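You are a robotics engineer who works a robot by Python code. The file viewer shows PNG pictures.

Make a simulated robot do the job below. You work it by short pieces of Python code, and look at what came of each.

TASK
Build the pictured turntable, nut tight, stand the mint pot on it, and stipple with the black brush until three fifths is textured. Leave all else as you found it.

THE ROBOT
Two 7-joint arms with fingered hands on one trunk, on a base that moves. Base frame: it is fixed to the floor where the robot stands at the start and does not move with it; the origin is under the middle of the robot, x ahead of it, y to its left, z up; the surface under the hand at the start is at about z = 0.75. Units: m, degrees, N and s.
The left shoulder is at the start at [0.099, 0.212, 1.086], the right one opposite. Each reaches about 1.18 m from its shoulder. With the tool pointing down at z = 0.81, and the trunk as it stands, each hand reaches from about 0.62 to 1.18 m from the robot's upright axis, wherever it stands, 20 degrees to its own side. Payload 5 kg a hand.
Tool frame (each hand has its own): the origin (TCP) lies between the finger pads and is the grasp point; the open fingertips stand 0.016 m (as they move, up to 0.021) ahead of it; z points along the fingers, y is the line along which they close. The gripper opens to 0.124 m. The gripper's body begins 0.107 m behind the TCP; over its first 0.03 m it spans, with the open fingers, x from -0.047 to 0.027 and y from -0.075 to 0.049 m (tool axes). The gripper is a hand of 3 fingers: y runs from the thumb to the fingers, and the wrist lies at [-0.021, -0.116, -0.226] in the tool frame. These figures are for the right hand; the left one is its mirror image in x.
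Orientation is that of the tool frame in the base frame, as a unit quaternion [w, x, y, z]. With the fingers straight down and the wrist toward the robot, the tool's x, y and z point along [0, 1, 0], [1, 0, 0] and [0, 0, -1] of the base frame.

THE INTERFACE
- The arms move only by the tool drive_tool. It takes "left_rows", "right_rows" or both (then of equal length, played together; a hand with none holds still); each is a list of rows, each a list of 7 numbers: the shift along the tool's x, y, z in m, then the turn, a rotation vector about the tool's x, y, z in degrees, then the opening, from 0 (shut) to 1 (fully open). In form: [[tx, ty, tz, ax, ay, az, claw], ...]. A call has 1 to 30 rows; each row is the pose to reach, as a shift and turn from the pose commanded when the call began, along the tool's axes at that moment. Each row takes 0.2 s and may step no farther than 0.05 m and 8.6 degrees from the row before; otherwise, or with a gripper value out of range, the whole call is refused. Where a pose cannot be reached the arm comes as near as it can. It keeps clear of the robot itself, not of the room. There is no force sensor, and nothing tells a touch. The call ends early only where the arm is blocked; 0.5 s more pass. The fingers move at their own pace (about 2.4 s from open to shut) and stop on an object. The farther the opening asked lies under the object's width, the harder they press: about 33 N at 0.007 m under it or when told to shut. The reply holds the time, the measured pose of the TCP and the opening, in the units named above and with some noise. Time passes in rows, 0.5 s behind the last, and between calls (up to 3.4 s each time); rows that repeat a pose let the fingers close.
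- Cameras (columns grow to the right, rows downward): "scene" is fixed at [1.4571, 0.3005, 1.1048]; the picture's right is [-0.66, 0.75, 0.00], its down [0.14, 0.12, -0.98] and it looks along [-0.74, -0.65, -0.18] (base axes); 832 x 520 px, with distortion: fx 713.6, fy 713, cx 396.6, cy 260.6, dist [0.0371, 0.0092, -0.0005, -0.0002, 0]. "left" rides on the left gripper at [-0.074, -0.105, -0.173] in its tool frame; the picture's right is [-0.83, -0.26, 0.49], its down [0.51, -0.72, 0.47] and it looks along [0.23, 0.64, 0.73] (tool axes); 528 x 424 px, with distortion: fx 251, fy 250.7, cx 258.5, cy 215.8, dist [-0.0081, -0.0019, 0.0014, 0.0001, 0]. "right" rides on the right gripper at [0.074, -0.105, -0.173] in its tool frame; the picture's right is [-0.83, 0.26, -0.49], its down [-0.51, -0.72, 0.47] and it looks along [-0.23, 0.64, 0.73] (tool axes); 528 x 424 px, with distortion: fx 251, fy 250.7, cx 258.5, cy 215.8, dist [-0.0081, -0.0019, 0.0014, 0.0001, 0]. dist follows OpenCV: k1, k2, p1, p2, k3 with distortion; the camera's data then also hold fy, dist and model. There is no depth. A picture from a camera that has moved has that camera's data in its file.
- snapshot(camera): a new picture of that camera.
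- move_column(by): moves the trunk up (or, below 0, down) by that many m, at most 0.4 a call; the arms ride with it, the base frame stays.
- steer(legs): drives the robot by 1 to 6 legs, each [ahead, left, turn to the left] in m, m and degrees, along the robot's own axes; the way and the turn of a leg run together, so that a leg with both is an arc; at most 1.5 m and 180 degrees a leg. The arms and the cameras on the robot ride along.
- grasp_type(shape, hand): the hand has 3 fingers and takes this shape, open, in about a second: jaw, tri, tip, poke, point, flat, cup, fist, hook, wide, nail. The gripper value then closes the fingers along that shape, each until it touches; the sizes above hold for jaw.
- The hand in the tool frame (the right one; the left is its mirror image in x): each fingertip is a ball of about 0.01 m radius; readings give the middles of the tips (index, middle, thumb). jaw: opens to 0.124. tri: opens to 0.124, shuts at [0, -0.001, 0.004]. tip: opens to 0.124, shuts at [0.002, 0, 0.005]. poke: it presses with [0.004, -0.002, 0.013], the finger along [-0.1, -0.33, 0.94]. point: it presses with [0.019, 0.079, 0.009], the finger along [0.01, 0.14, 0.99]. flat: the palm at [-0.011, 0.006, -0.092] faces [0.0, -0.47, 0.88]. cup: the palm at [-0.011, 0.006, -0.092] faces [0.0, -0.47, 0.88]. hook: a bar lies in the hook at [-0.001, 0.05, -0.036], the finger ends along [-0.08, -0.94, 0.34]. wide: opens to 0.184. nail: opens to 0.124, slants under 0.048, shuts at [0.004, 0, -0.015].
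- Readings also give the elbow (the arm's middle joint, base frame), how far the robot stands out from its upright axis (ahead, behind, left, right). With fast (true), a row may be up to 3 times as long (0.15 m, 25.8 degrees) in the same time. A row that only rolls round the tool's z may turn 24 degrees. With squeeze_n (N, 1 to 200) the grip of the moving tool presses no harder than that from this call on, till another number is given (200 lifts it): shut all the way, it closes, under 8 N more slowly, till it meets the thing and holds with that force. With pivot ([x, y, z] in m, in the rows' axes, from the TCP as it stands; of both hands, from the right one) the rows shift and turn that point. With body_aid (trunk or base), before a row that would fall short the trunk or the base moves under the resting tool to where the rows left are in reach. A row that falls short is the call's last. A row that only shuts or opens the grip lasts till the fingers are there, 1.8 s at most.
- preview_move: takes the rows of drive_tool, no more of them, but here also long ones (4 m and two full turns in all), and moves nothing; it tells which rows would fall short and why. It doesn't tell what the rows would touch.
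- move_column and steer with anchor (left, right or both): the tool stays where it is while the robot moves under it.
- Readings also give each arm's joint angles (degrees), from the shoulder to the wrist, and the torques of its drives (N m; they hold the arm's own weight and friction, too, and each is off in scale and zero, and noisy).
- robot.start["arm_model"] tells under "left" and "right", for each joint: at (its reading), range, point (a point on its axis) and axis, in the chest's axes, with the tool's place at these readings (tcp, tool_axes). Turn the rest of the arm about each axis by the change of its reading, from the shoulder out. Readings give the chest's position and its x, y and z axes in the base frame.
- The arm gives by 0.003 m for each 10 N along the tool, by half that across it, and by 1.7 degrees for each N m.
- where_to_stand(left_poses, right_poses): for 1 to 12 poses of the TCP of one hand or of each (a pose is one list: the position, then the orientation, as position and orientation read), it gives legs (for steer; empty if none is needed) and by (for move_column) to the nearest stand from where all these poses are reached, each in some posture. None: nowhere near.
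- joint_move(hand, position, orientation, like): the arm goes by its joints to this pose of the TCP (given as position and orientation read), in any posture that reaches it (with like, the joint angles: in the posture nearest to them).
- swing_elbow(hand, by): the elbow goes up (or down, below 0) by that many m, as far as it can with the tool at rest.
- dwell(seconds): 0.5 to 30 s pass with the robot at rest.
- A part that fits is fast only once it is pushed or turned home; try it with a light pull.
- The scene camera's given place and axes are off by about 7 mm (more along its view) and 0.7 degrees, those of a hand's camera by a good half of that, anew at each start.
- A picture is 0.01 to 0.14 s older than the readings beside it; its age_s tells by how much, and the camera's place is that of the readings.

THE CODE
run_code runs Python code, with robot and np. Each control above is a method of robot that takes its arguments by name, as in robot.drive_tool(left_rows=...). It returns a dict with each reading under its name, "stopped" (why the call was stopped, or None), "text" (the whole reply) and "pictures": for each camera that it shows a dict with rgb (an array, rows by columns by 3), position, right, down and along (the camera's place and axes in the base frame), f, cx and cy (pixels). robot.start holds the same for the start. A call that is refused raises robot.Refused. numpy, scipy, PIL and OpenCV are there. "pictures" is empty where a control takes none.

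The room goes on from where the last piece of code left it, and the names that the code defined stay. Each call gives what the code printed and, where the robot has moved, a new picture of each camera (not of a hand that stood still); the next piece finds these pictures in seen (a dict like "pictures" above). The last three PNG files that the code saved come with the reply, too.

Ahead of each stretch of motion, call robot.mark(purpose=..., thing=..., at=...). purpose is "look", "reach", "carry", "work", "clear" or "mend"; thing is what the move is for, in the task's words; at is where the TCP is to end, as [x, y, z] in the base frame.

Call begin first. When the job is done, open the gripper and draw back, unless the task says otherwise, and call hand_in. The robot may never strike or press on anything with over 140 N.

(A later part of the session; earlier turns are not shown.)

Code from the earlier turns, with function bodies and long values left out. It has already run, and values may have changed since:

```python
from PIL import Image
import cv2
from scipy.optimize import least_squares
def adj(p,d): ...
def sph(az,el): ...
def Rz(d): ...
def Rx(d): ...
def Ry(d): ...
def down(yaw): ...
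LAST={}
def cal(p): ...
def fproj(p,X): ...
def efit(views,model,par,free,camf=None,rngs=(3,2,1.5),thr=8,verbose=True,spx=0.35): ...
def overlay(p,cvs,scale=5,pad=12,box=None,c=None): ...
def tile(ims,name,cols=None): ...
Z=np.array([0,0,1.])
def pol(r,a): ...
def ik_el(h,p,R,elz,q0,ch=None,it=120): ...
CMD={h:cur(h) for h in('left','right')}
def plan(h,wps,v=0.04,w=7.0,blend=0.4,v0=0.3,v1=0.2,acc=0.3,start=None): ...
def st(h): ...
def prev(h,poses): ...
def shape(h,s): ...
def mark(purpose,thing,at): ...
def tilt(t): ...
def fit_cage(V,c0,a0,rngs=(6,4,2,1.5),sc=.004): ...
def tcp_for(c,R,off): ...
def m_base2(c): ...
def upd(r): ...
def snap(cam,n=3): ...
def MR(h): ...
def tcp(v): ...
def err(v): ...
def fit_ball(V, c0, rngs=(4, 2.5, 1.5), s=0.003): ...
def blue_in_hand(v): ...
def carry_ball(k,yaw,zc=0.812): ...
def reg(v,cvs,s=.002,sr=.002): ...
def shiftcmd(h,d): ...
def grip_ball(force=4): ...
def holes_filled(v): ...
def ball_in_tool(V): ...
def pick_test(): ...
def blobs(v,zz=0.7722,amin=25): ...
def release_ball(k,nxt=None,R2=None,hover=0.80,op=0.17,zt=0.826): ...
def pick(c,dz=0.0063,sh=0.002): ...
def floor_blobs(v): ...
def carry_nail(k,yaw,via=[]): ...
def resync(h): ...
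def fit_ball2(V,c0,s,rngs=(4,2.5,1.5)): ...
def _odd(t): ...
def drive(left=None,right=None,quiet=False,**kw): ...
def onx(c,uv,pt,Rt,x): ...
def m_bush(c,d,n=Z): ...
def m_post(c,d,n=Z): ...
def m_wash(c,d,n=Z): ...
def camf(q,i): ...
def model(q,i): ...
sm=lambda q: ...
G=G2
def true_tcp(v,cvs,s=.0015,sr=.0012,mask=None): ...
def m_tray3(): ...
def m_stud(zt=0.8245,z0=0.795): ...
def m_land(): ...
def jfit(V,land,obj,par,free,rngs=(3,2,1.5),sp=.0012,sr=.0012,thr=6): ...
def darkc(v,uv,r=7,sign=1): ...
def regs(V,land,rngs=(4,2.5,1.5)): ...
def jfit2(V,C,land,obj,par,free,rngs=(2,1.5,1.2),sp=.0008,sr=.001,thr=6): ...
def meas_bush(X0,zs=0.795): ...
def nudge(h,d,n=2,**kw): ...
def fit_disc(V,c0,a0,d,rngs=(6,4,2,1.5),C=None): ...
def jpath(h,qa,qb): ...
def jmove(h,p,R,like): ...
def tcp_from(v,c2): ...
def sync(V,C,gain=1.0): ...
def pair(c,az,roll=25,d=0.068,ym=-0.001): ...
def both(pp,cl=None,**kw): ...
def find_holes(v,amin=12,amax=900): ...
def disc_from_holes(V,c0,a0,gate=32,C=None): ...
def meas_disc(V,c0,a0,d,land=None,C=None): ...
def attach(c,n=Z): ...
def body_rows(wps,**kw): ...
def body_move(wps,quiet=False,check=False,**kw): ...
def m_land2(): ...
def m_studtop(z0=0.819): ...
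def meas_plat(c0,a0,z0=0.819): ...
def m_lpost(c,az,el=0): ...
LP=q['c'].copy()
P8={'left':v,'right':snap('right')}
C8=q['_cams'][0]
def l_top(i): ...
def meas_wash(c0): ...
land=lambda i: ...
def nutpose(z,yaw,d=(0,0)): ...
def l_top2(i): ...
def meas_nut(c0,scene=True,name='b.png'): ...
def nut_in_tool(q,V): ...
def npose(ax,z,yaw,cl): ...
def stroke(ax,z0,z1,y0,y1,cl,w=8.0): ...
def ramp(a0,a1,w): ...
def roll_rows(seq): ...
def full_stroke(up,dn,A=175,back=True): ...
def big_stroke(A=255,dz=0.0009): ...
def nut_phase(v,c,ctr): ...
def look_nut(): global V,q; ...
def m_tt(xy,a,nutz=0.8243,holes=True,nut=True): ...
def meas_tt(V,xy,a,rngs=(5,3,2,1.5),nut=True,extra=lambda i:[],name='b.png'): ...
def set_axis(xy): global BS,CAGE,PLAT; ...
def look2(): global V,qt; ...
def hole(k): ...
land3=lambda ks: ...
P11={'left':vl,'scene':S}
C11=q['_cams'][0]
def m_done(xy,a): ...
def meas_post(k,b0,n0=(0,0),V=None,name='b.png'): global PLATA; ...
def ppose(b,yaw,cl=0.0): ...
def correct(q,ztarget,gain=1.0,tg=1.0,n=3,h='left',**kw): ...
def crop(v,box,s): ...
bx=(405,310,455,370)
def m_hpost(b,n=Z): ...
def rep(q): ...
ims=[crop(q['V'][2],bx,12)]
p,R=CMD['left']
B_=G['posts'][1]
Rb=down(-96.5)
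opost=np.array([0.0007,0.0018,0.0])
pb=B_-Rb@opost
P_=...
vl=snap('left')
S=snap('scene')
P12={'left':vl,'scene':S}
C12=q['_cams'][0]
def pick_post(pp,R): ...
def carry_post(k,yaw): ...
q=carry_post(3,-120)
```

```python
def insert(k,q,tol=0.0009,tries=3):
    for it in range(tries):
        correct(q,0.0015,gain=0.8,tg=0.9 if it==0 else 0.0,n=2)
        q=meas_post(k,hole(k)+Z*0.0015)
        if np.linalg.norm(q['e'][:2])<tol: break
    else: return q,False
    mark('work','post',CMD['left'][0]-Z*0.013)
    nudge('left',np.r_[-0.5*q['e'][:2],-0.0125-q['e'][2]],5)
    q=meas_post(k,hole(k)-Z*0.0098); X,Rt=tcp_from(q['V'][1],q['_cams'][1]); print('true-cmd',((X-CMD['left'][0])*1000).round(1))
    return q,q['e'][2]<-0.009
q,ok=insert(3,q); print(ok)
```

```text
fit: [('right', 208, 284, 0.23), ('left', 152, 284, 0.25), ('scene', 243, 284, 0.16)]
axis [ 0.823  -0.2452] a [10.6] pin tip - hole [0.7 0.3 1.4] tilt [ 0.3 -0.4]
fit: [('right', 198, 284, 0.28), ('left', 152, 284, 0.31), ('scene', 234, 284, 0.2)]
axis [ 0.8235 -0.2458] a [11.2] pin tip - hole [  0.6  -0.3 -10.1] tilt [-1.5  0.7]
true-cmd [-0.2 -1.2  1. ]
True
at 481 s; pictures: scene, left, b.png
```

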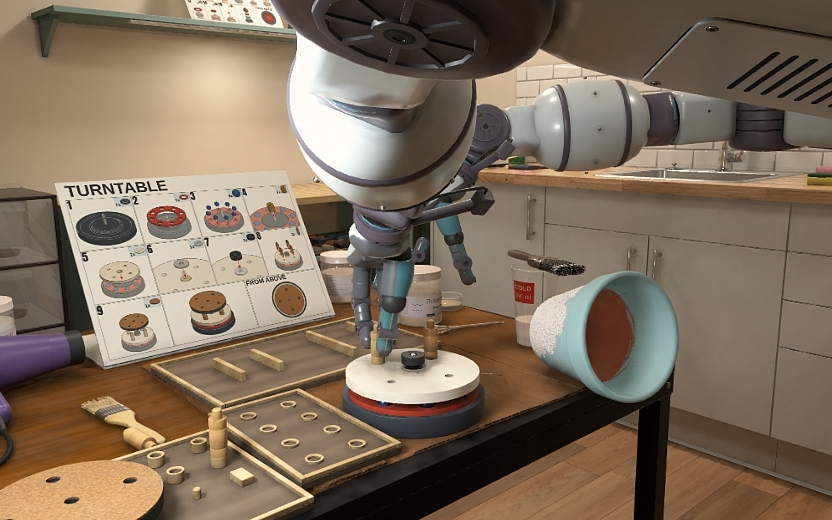

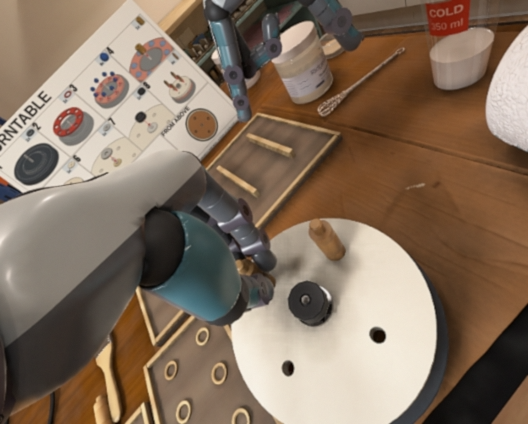

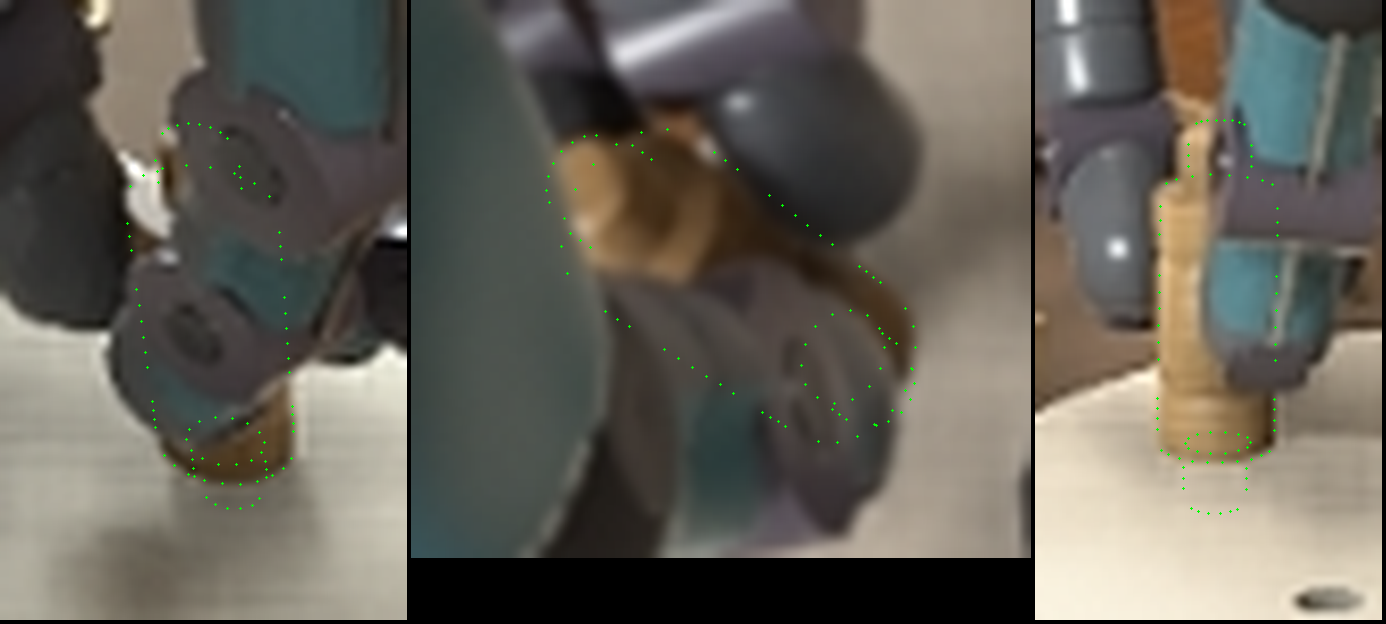

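```python
DONE=[2,3]
p,R=CMD['left']
C_=G['posts'][2]; Rc=down(-70); pc=C_-Rc@opost; pc[2]=0.802
mark('reach','post',pc)
P_=[(p,R,0.25)]+plan('left',[(p+Z*0.07,R,0.25),(pc+Z*0.09+np.array([-0.03,0,0]),Rc,0.25),(pc+Z*0.042,Rc,0.25)],v=0.04,start=(p,R,0.25))
drive(left=P_,squeeze_n=20)
vl=snap('left'); S=snap('scene')
socks=lambda:[('c',np.r_[G['posts'][k][:2],0.768],Z,0.0075,'all',12) for k in (0,1)]
q=regs([vl],lambda i:land3([2])+m_tray3()[3:],rngs=(3,2,1.2)); sync([vl],q['_cams'])
P13={'left':vl,'scene':S}; C13=q['_cams'][0]
tile([overlay(vl,land3([2])+socks(),6,pad=35,c=q['_cams'][0]),overlay(S,land3([2])+socks(),5,pad=45)],'b.png')
```

```text
t=485.5 left at [ 1.0687 -0.2946  0.8434] err mm [-0.5  0.  -0.6] deg [-0.   0.  -0.5] w 0.0304 q [ 145.   44. -119.  100.   64.  -57.   74.] el [1.29 0.18 1.19]
fit: [('left', 51, 90, 0.14)]
left true-cmd [ 0.4  0.1 -1.2] [-0.07 -0.05 -0.37]
at 485 s; pictures: scene, left, b.png
```

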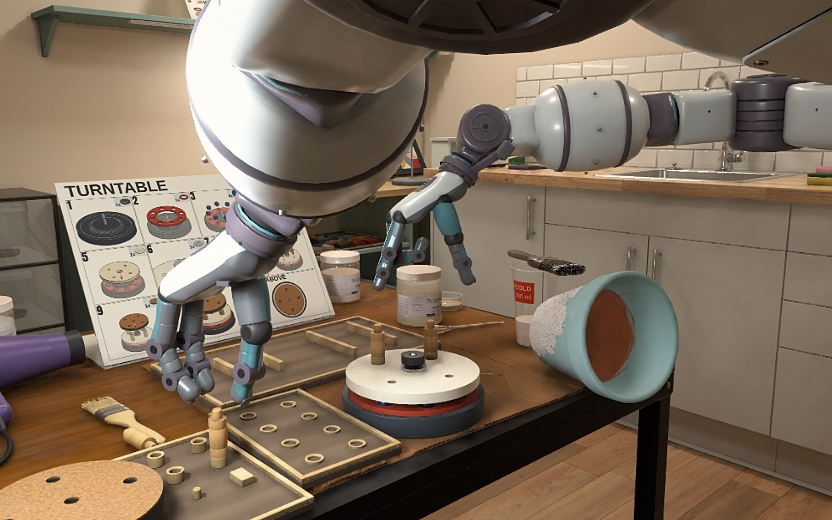

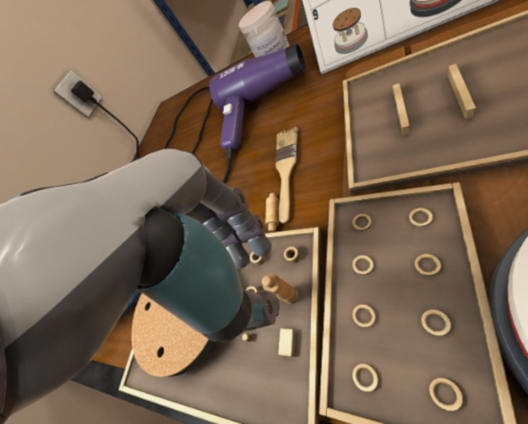

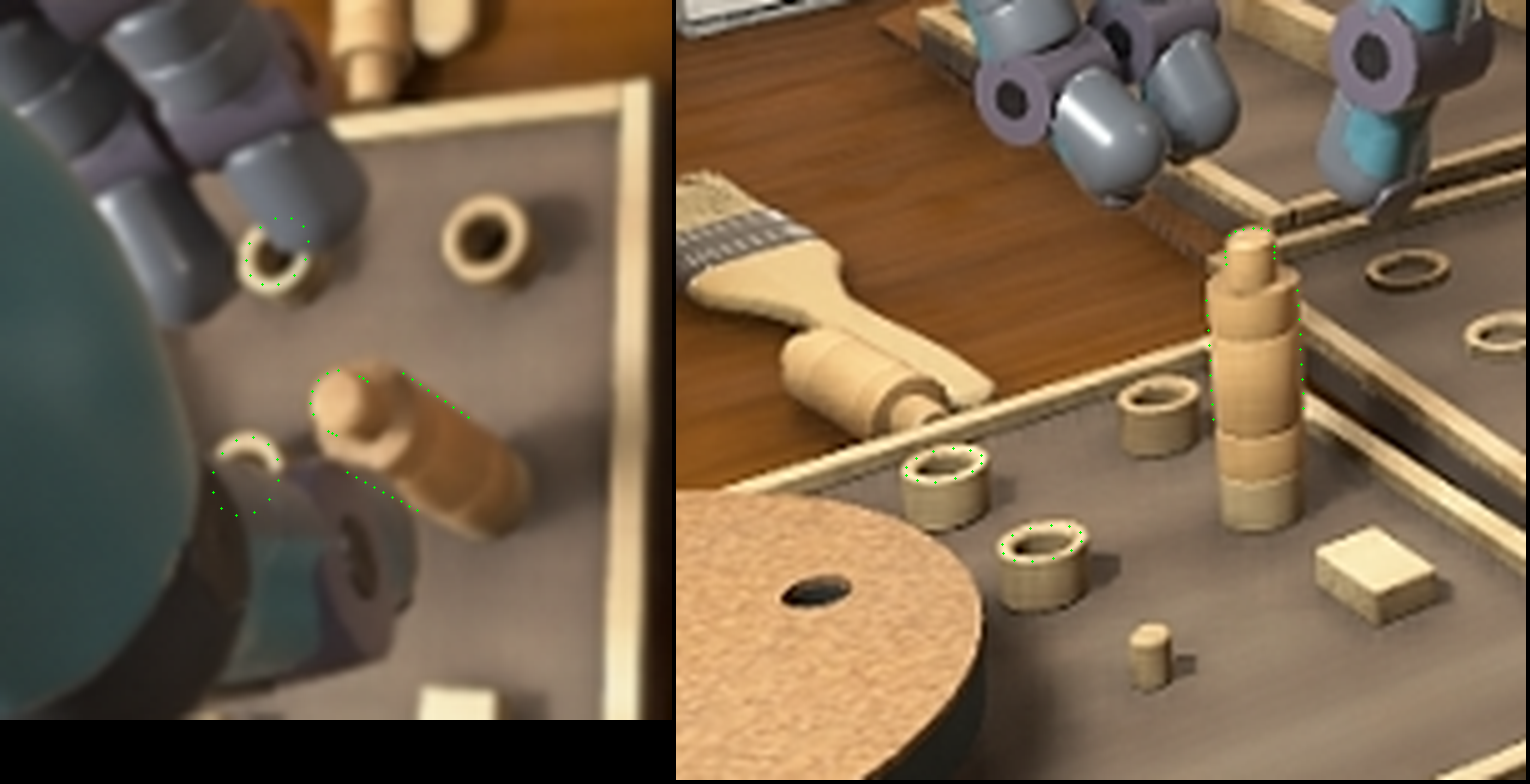

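```python
pick_post(pc,Rc)
q=carry_post(1,-38)
print(q['e'],q['t'])
if np.linalg.norm(q['e'][:2])<0.004 and np.linalg.norm(q['t'])<0.09:
    q,ok=insert(1,q); print(ok)
```

```text
t=488.2 left at [ 1.0681 -0.294   0.8028] err mm [-1.1  0.6  0.8] deg [-0.1 -0.  -0.5] w 0.0093 q [ 142.   43. -120.   99.   60.  -55.   77.] el [1.29 0.17 1.17]
[[-0.0122, 0.0111, 0.0043], [0.0121, 0.014, 0.0048], [0.0005, -0.0162, 0.0027]]
t=492.2 left at [ 0.8095 -0.1941  0.8553] err mm [-2.2  1.8  1.5] deg [ 0.1  0.2 -0.3] w 0.0081 q [ 146.   18. -114.  110.   74.  -91.  130.] el [1.12 0.05 1.24]
fit: [('right', 188, 284, 0.32), ('left', 171, 284, 0.35), ('scene', 239, 284, 0.18)]
axis [ 0.8237 -0.2457] a [11.6] pin tip - hole [-1.6  1.6  7.1] tilt [ 1.3 -0.2]
[-0.0016  0.0016  0.0071] [ 0.023  -0.0027]
fit: [('right', 195, 284, 0.31), ('left', 151, 284, 0.28), ('scene', 232, 284, 0.16)]
axis [ 0.8235 -0.2458] a [11.6] pin tip - hole [ 0.4 -0.   1.4] tilt [ 0.1 -0. ]
fit: [('right', 197, 284, 0.34), ('left', 158, 284, 0.3), ('scene', 222, 284, 0.17)]
axis [ 0.8235 -0.2457] a [11.6] pin tip - hole [ 0.6  0.1 -9.9] tilt [-0.6 -0. ]
true-cmd [0.3 1.  3.4]
True
at 495 s; pictures: scene, left, b.png
```

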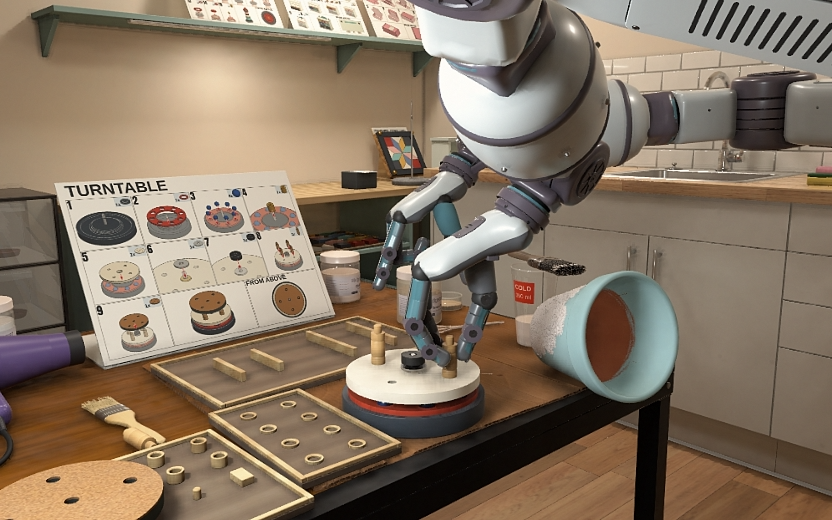

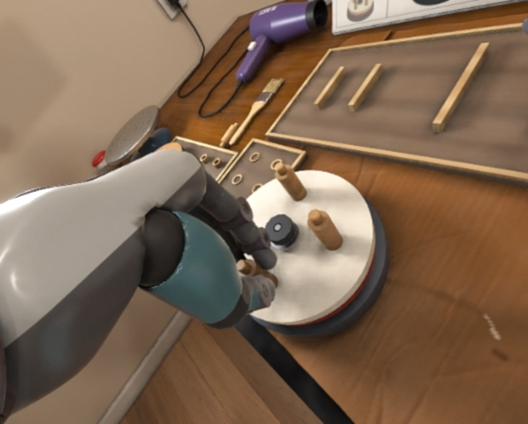

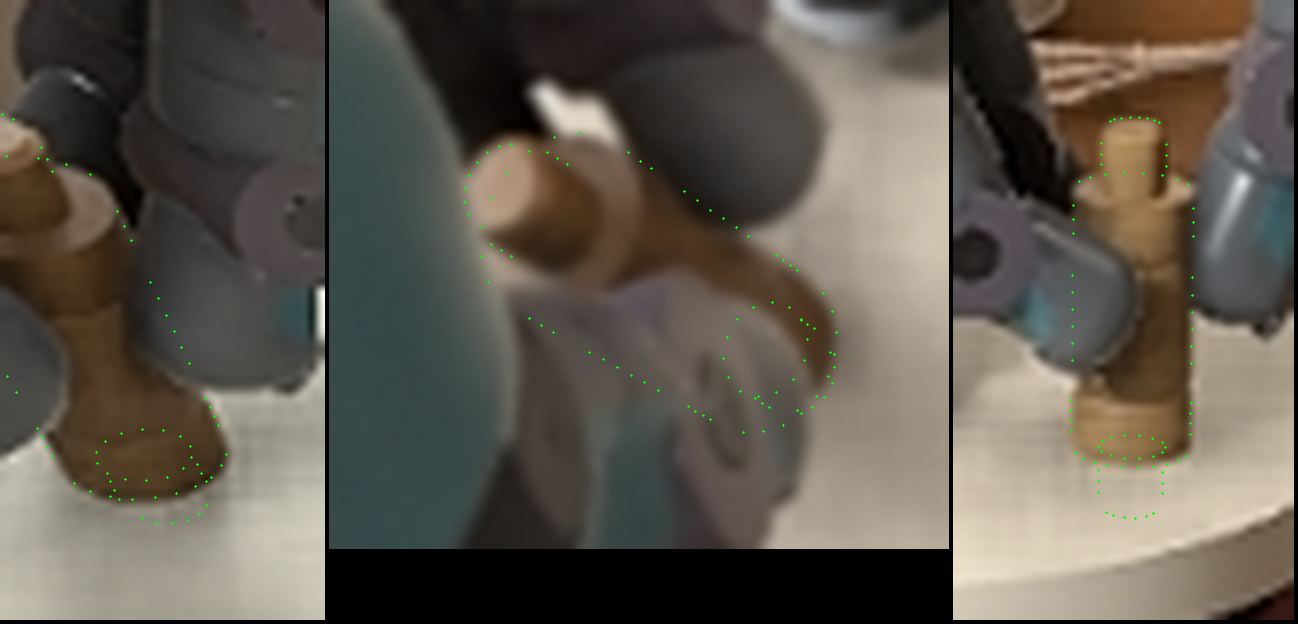

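```python
def m_lp(c,az,el=0):
    a=sph(az,el); c=np.array(c)
    return [('l',c-a*0.018,c+a*0.018,0.0089,10),('l',c+a*0.0225,c+a*0.028,0.0048,3),('l',c-a*0.028,c-a*0.0225,0.0048,3),('c',c+a*0.020,a,0.0089,'all',14),('c',c+a*0.030,a,0.004,'all',8)]
Vs=[P8['left'],P11['left'],P12['left'],P13['left'],P13['scene']]; Cs=[C8,C11,C12,C13,cal(P13['scene'])]
ql=efit(Vs,lambda q,i:m_lp(q['c'],q['az'][0]),dict(c=LP,az=[89.]),dict(c=.003,az=3),camf=lambda q,i:Cs[i],rngs=(3,2,1.5),thr=6)
print(ql['c'],ql['az'],ql['_sd'])
def topdown(v,c,z,x0,x1,y0,y1,s=8000):
    xs=np.arange(x0,x1,1/s); ys=np.arange(y1,y0,-1/s); X,Y=np.meshgrid(xs,ys); uv=fproj(c,np.c_[X.ravel(),Y.ravel(),np.full(X.size,z)]).astype(np.float32)
    im=cv2.remap(v['rgb'],uv[:,0].reshape(X.shape),uv[:,1].reshape(X.shape),cv2.INTER_LANCZOS4).copy()
    st_=0.01 if s>=4000 else 0.05
    for x in np.arange(np.ceil(x0/st_)*st_,x1,st_):
        for y in np.arange(np.ceil(y0/st_)*st_,y1,st_): cv2.circle(im,(int((x-x0)*s),int((y1-y)*s)),1,(0,255,0),-1)
        if round(x/st_)%2==0 or s<4000: cv2.putText(im,'%.2f'%x,(int((x-x0)*s)-16,12),0,0.4,(255,255,0),1)
    for y in np.arange(np.ceil(y0/st_)*st_,y1,st_):
        if round(y/st_)%2==0 or s<4000: cv2.putText(im,'%.2f'%y,(2,int((y1-y)*s)+4),0,0.4,(255,255,0),1)
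    return im
tile([topdown(Vs[i],Cs[i],0.7595,1.04,1.14,-0.50,-0.35,6000) for i in (0,1,3)],'a.png')
tile([overlay(v,m_lp(ql['c'],ql['az'][0]),460,pad=18,c=c) for v,c in zip(Vs,Cs)],'b.png')
```

```text
fit: [('left', 47, 54, 0.25), ('left', 43, 54, 0.39), ('left', 39, 54, 0.22), ('left', 47, 54, 0.26), ('scene', 41, 54, 0.51)]
[ 1.0946 -0.4131  0.7577] [89.1062] {'c': array([0.0001, 0.0001, 0.0002]), 'az': array([0.216])}
at 495 s; pictures: a.png, b.png
```

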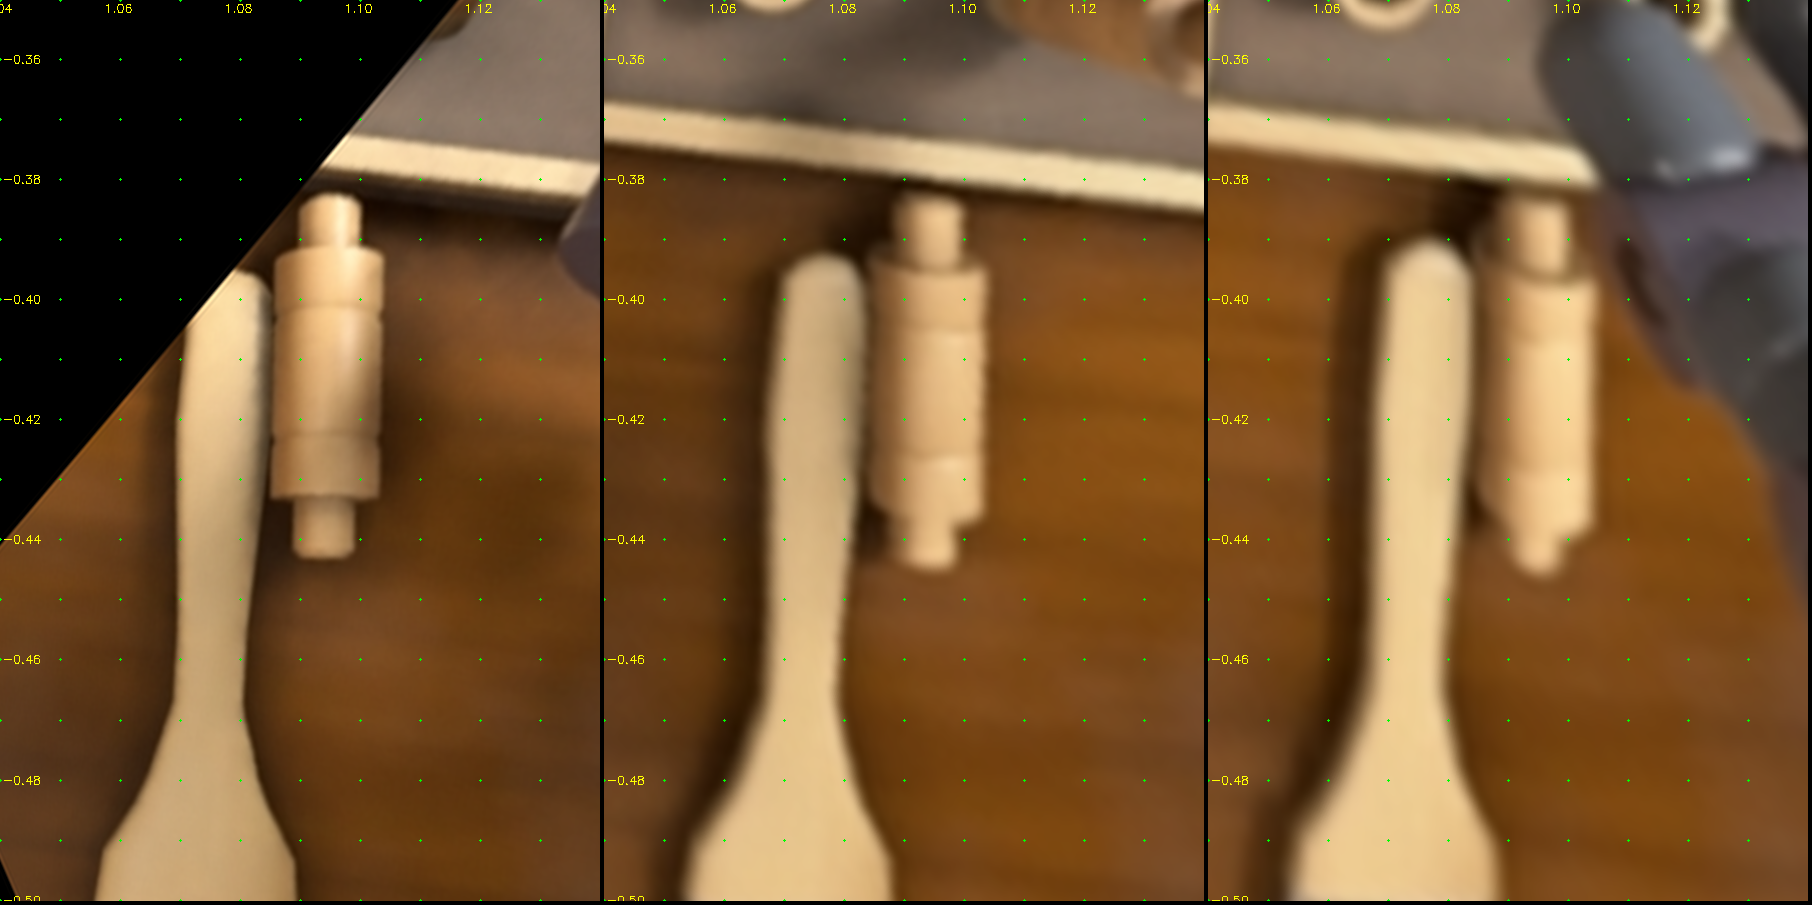

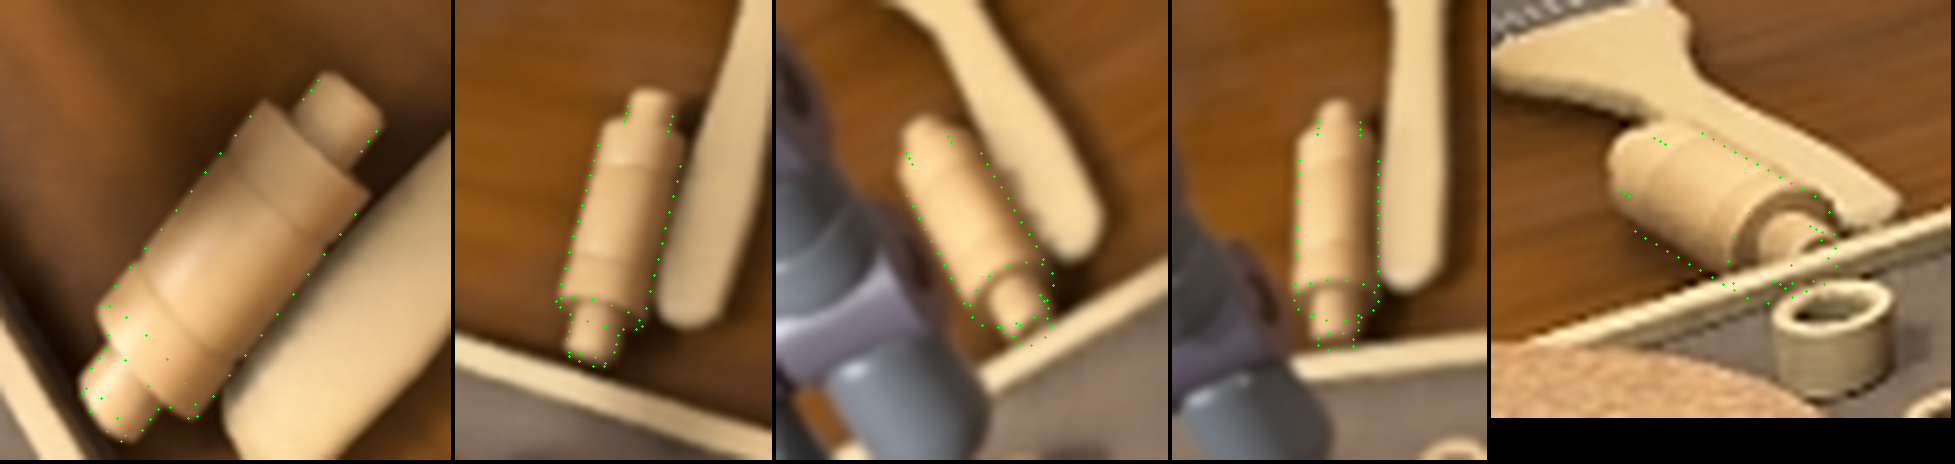

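```python
LP=np.array([1.0945,-0.4131,0.759])
T_=42
Rpk=Rz(-0.9)@Ry(10)@Rx(-T_)@down(180)
print(Rpk)   # z should be (.,-,-); index (+y tool) higher
otip=np.array([-0.0038,-0.002,-0.015])
mid=np.array([1.0955,-0.409,0.7635]); ppk=mid-Rpk@otip
print('index',mid+Rpk[:,1]*0.0155,'thumb',mid-Rpk[:,1]*0.0155,'cam',ppk+Rpk@np.array([-0.074,-0.105,-0.173]),'wrist',ppk+Rpk@np.array([0.021,-0.116,-0.226]))
def Rplace(yaw): 
    d=down(yaw); return d@Ry(-(90-T_))
Rpl=Rplace(-82); print(Rpl, Rpl@(Rpk.T@np.array([0,-1,0])))
p,R=CMD['left']
hov=ppk+Z*0.028
P_=plan('left',[(p+Z*0.07,R,0.25),(np.array([0.99,-0.31,0.90]),Rx(-10)@down(-120),0.25),(hov+Z*0.035,Rpk,0.25),(hov,Rpk,0.25)],v=0.04,w=8)
print(len(P_)); prev('left',P_)
```

```text
[[ 0.1045 -0.9847 -0.1395]
 [-0.7449  0.0155 -0.667 ]
 [ 0.659   0.1736 -0.7319]]
index [ 1.0802 -0.4088  0.7662] thumb [ 1.1108 -0.4092  0.7608] cam [ 1.2116 -0.2529  0.815 ] wrist [ 1.2398 -0.2885  0.9145]
[[ 0.6626  0.1392 -0.7359]
 [ 0.0931 -0.9903 -0.1034]
 [-0.7431  0.     -0.6691]] [ 0.0005  0.0157 -0.9999]
24
every row is in reach
left fingertips at the last pose, as now bent (base frame): [[1.078, -0.415, 0.775], [1.077, -0.434, 0.792], [1.103, -0.423, 0.779]]
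at 495 s; pictures: scene
```

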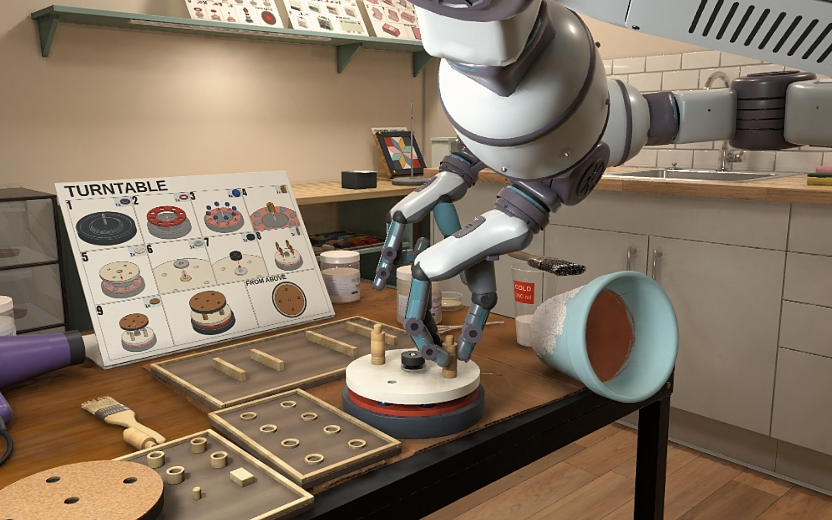

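```python
T_=40
Rpk=Rz(-0.9)@Ry(8)@Rx(-T_)@down(180); ppk=mid-Rpk@otip
print('cam',ppk+Rpk@np.array([-0.074,-0.105,-0.173]))
q0=np.array(LAST['left_joint angles'])
for nm,(pp,RR) in dict(pick=(ppk,Rpk),place=(hole(0)+Z*0.03-Rplace(-82)@otip,Rplace(-82))).items():
    for ez in (0.95,1.1,1.2):
        r_=ik_el('left',pp,RR,ez,[130,40,-100,80,100,-40,-40] if nm=='pick' else [130,30,-100,110,60,-40,60]); print(nm,ez,r_[0].round(),round(r_[1],4),round(r_[2]),r_[3][3].round(2),r_[3][5].round(2))
DONE=[1,2,3]
p,R=CMD['left']; hov=ppk+Z*0.028
mark('reach','post',ppk)
P_=[(p,R,0.25)]+plan('left',[(p+Z*0.07,R,0.25),(np.array([0.99,-0.31,0.90]),Rx(-10)@down(-120),0.5),(hov+Z*0.06,Rpk,0.8)],v=0.04,w=8,start=(p,R,0.25))
drive(left=P_,squeeze_n=20)
shape('left','nail')
drive(left=plan('left',[(hov,Rpk,0.25)],v=0.02))
print(LAST['left_fingertips'])
vl=snap('left'); S=snap('scene')
tile([overlay(vl,m_lp(LP,89.1),8,pad=45),overlay(S,m_lp(LP,89.1),5,pad=60)],'b.png')
```

```text
cam [ 1.2105 -0.2555  0.8243]
pick 0.95 [ 103.   38.  -67.   60.  122.  -54. -115.] 0.0 42 [1.25 0.15 0.95] [ 1.23 -0.3   0.92]
pick 1.1 [ 122.   38. -108.   60.  161.  -43. -132.] 0.0001 3 [1.26 0.13 1.06] [ 1.23 -0.3   0.92]
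pick 1.2 [ 122.   38. -108.   60.  161.  -43. -132.] 0.0002 3 [1.26 0.13 1.06] [ 1.23 -0.3   0.92]
place 0.95 [ 98.  51. -73. 111.  62. -33.  76.] 0.0 33 [1.32 0.24 0.95] [ 1.03 -0.1   0.95]
place 1.1 [ 130.   50. -113.  111.   47.  -15.  106.] 0.0 33 [1.32 0.2  1.1 ] [ 1.03 -0.1   0.95]
place 1.2 [ 145.   43. -134.  111.   -6.  -10.  169.] 0.0 3 [1.29 0.17 1.19] [ 1.03 -0.1   0.95]
t=500.8 left at [ 1.0908 -0.4208  0.8434] err mm [-1.3  0.7  0.6] deg [ 0.2  0.2 -0.2] w 0.1014 q [ 115.   41.  -80.   63.  131.  -52. -111.] el [1.27 0.14 1.02]
left nail 0.1172 [[-0.0003, 0.0718, 0.0028], [0.0134, -0.003, -0.0509], [0.0007, -0.0723, 0.002]]
t=504.7 left at [ 1.0896 -0.421   0.7836] err mm [-2.5  0.5  0.8] deg [ 0.2  0.1 -0.1] w 0.0319 q [ 111.   40.  -80.   61.  133.  -50. -116.] el [1.26 0.14 1.  ]
[[-0.0047, 0.0234, -0.0152], [0.0126, -0.0041, -0.0579], [-0.0033, -0.0266, -0.0168]]
at 505 s; pictures: scene, left, b.png
```

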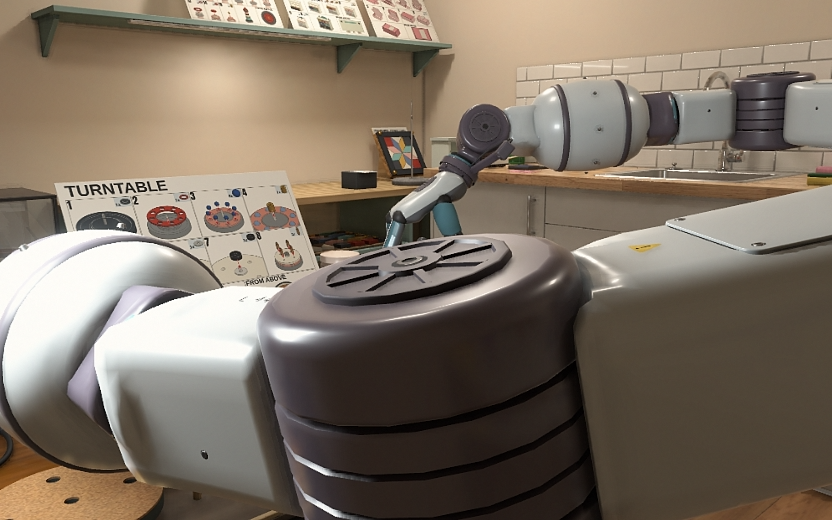

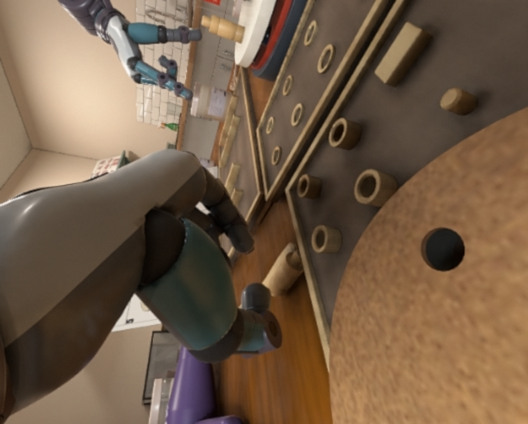

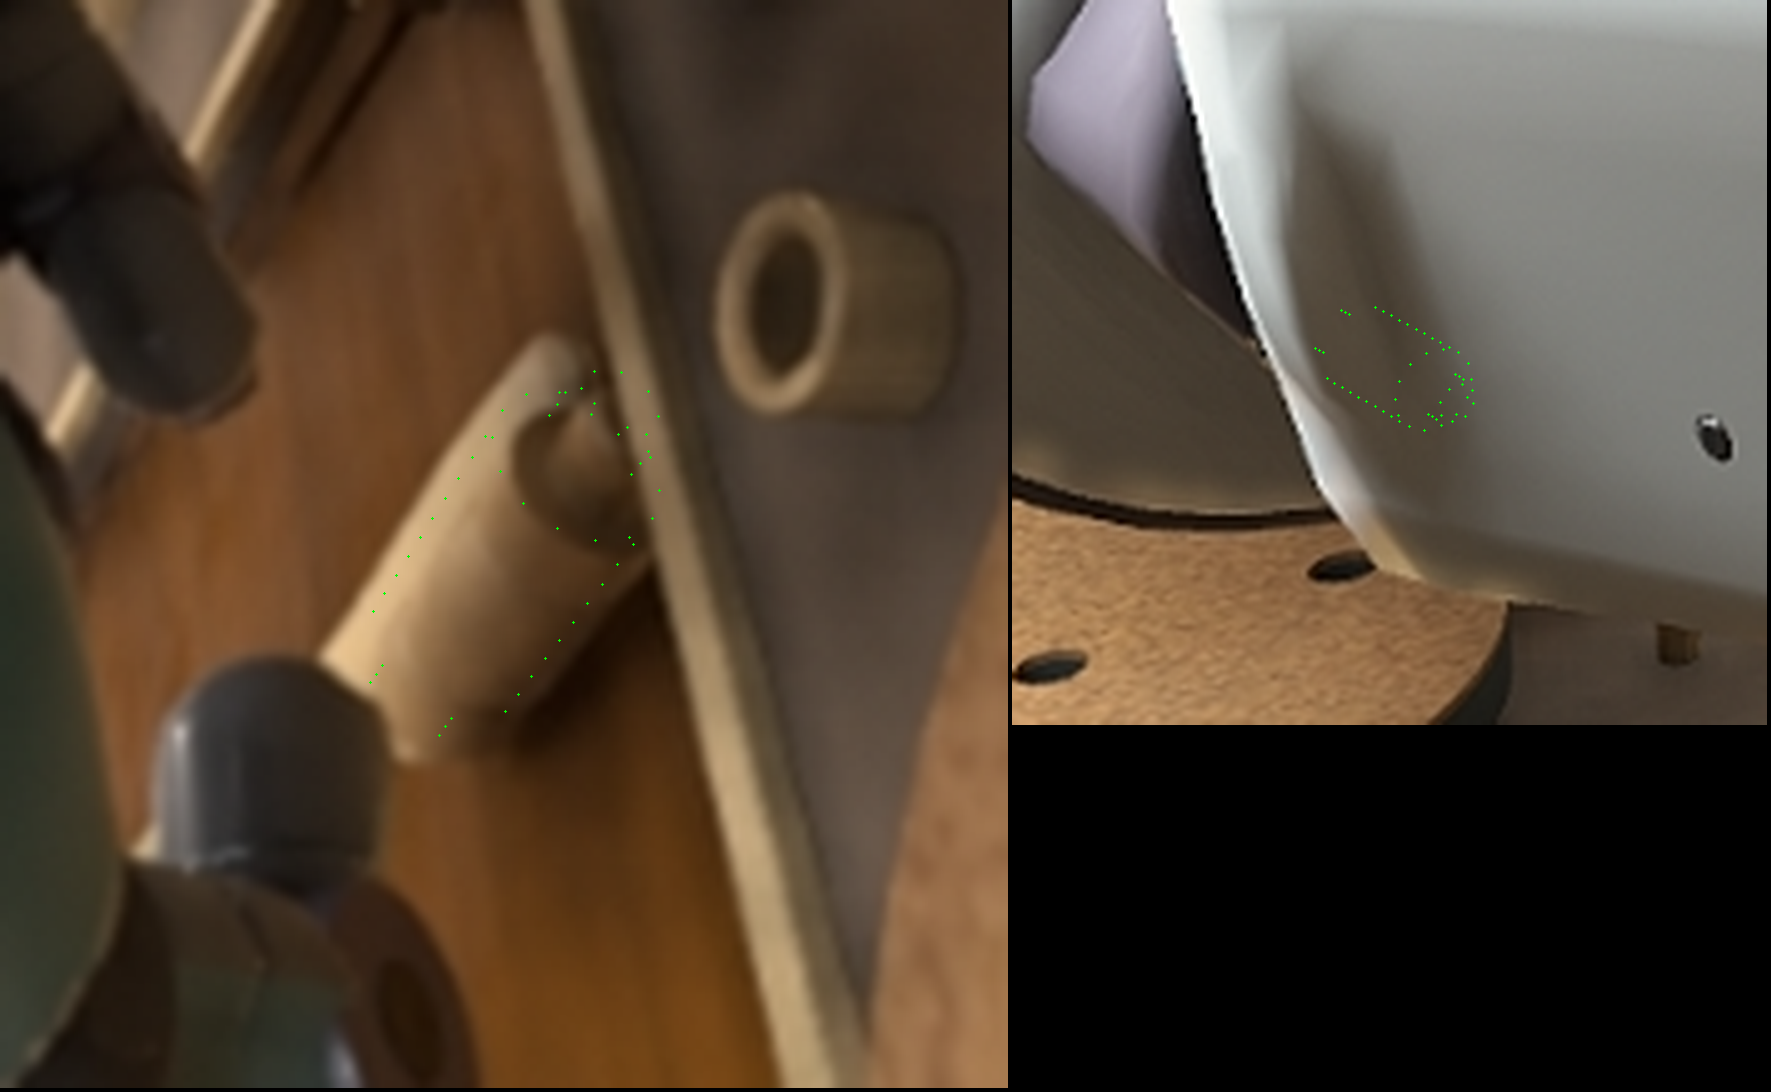

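```python
def socks3(): return [('c',np.r_[G['posts'][k][:2],0.768],Z,r,'all',12) for k in (0,1,2) for r in (0.0083,0.0055)]
corkh=lambda:[('c',G['cork']+pol(0.05,-6.5+90*k),Z,0.0057,'all',14) for k in range(4)]
landp=lambda i:socks3()+m_lp(LP,89.1)+m_tray3()[3:]+corkh()
q=regs([vl],landp,rngs=(4,2.5,1.5)); 
X,Rt=tcp_from(vl,q['_cams'][0]); print('true-cmd',((X-CMD['left'][0])*1000).round(1)); err(vl)
Image.fromarray(overlay(vl,landp(0),5,box=(220,90,490,330),c=q['_cams'][0])).save('b.png')
P14={'left':vl}; C14=q['_cams'][0]
```

```text
fit: [('left', 59, 242, 0.36)]
true-cmd [-1.4 -1.3  0.1]
left tcp [ 1.0906 -0.4228  0.7831] - cmd mm [-1.5 -1.3  0.2] deg [ 0.21  0.15 -0.06]
at 505 s; pictures: b.png
```

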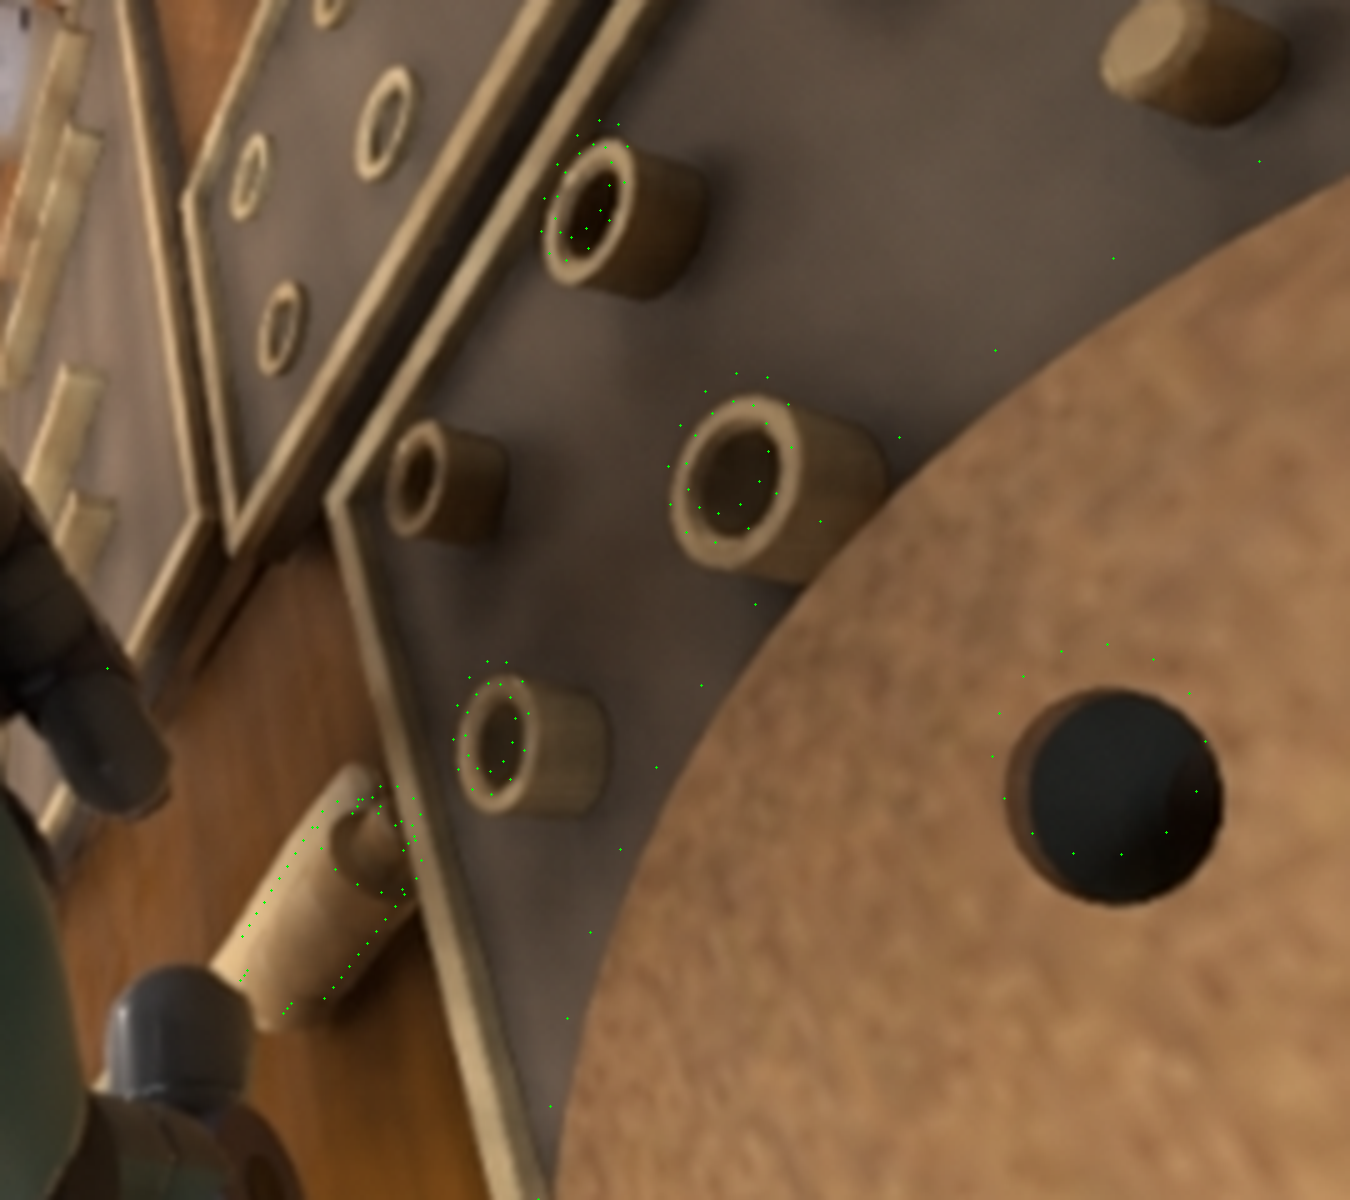

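```python
def pnp(v,XU,sp=.003,sr=.002):
    c=cal(v); Xs=np.array([a for a,b in XU]); U=np.array([b for a,b in XU])
    f=lambda d:np.r_[(fproj(adj(c,d),Xs)-U).ravel()/0.5,d[:3]/sp,d[3:]/sr]
    s=least_squares(f,np.zeros(6),x_scale=.001); print('pnp',(s.x*1000).round(1),s.fun[:-6].round(1)*0.5); return adj(c,s.x)
XU=[(np.r_[G['posts'][2][:2],0.768],(337.6,132.0)),(np.r_[G['posts'][1][:2],0.768],(366.6,185.8)),(np.r_[G['posts'][0][:2],0.768],(319.0,238.4)),(G['cork']+pol(0.05,173.5),(442.4,248.8))]
c0=pnp(vl,XU)
q=jfit2([vl],[c0],landp,lambda q,i:[],{},{},rngs=(2.5,1.5,1.2),sp=.001,sr=.001)
X,Rt=tcp_from(vl,q['_cams'][0]); print('true-cmd',((X-CMD['left'][0])*1000).round(1))
Image.fromarray(overlay(vl,landp(0),5,box=(220,90,490,330),c=q['_cams'][0])).save('b.png'); C14=q['_cams'][0]
```

```text
pnp [-0.8 -2.3  0.3  0.1  0.7  0.3] [ 0.15 -0.5   0.35  0.15 -0.05  0.55 -0.25 -0.1 ]
fit: [('left', 119, 242, 0.32)]
true-cmd [-2.9  0.3  1.6]
at 505 s; pictures: b.png
```

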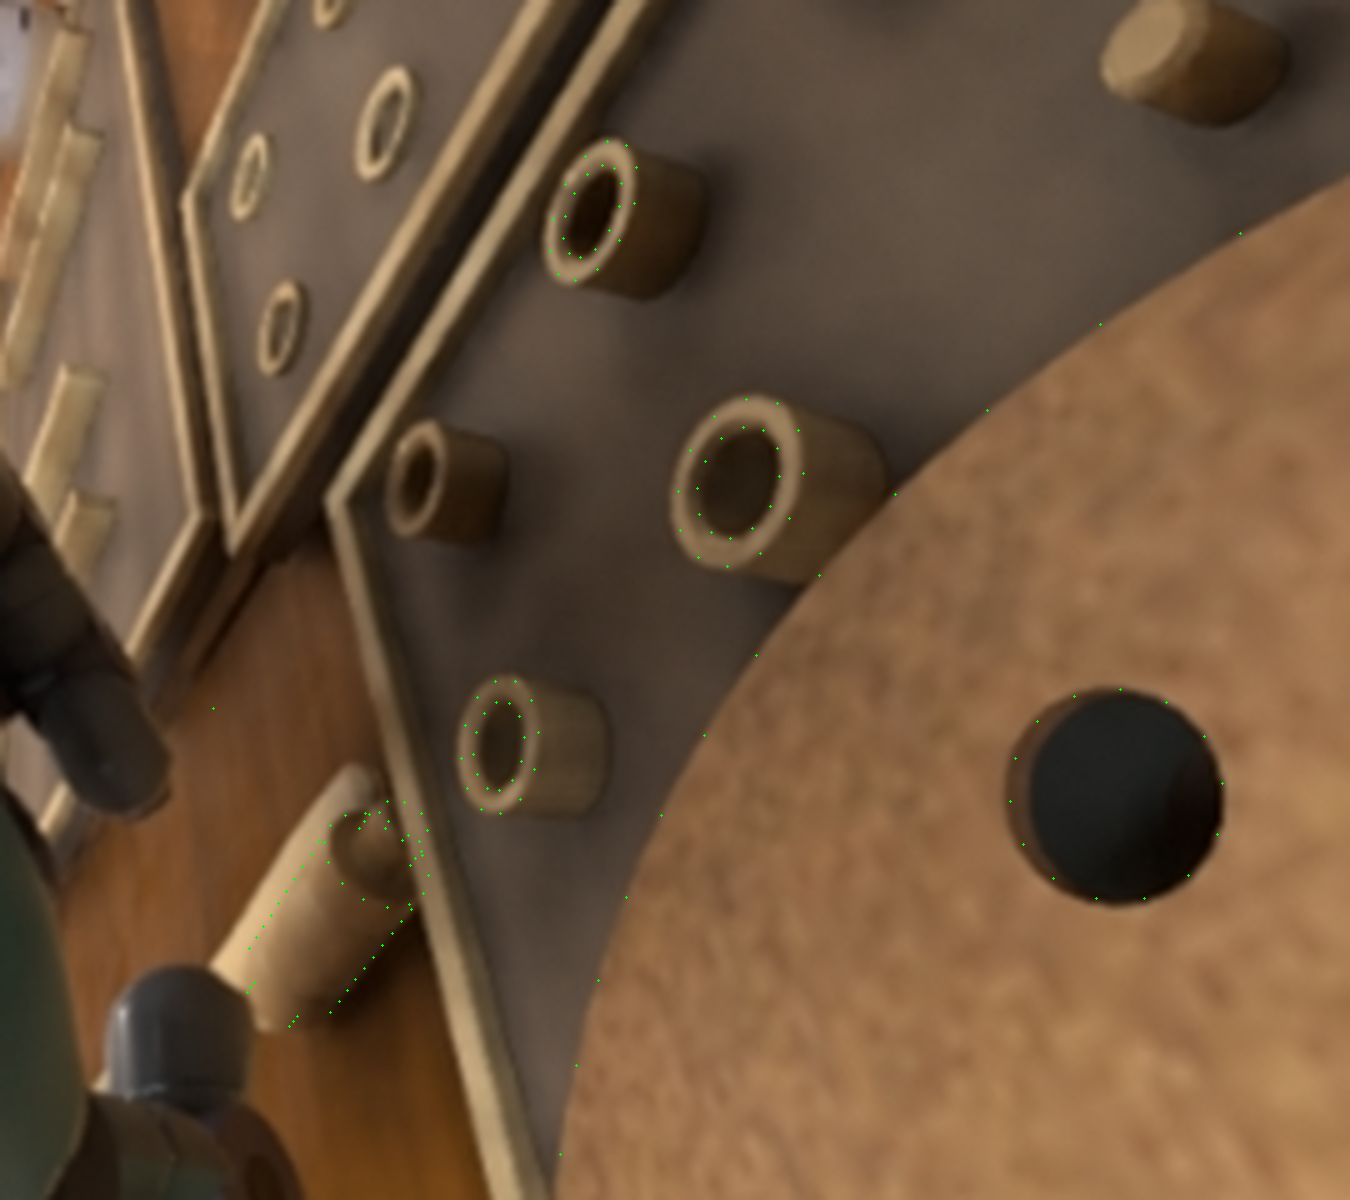

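```python
shiftcmd('left',np.array([-0.0025,0.0002,0.0012]))
t0=np.array(LAST['left_joint torques'])
drive(left=plan('left',[(ppk+Z*0.012,Rpk,0.23),(ppk,Rpk,0.22)],v=0.008),squeeze_n=5); print(LAST['left_fingertips'],(np.array(LAST['left_joint torques'])-t0).round(1))
v1=snap('left')
drive(left=[(ppk,Rpk,0.0)],squeeze_n=6); print(LAST['left_fingertips'])
v2=snap('left')
tile([overlay(v,m_lp(LP,89.1),9,box=(200,200,310,340)) for v in (v1,v2)],'b.png')
```

```text
t=506.4 left at [ 1.0936 -0.4217  0.7568] err mm [ 1.5 -0.2  2. ] deg [ 0.1  0.1 -0. ] w 0.0294 q [ 109.   39.  -79.   59.  132.  -50. -118.] el [1.26 0.14 0.98]
[[-0.004, 0.0237, -0.0145], [0.0129, -0.0038, -0.0568], [-0.0027, -0.0254, -0.0174]] [-2.9  0.3 -2.4  1.3 -0.3 -0.3  0. ]
t=508.4 left at [ 1.0925 -0.4225  0.7573] err mm [ 0.4 -1.   2.5] deg [ 0.1  0.1 -0. ] w 0.0106 q [ 109.   39.  -79.   59.  132.  -50. -118.] el [1.26 0.14 0.98]
[[-0.006, 0.0136, -0.0159], [0.0126, -0.0041, -0.0632], [-0.0016, -0.0182, -0.0173]]
at 508 s; pictures: scene, left, b.png
```

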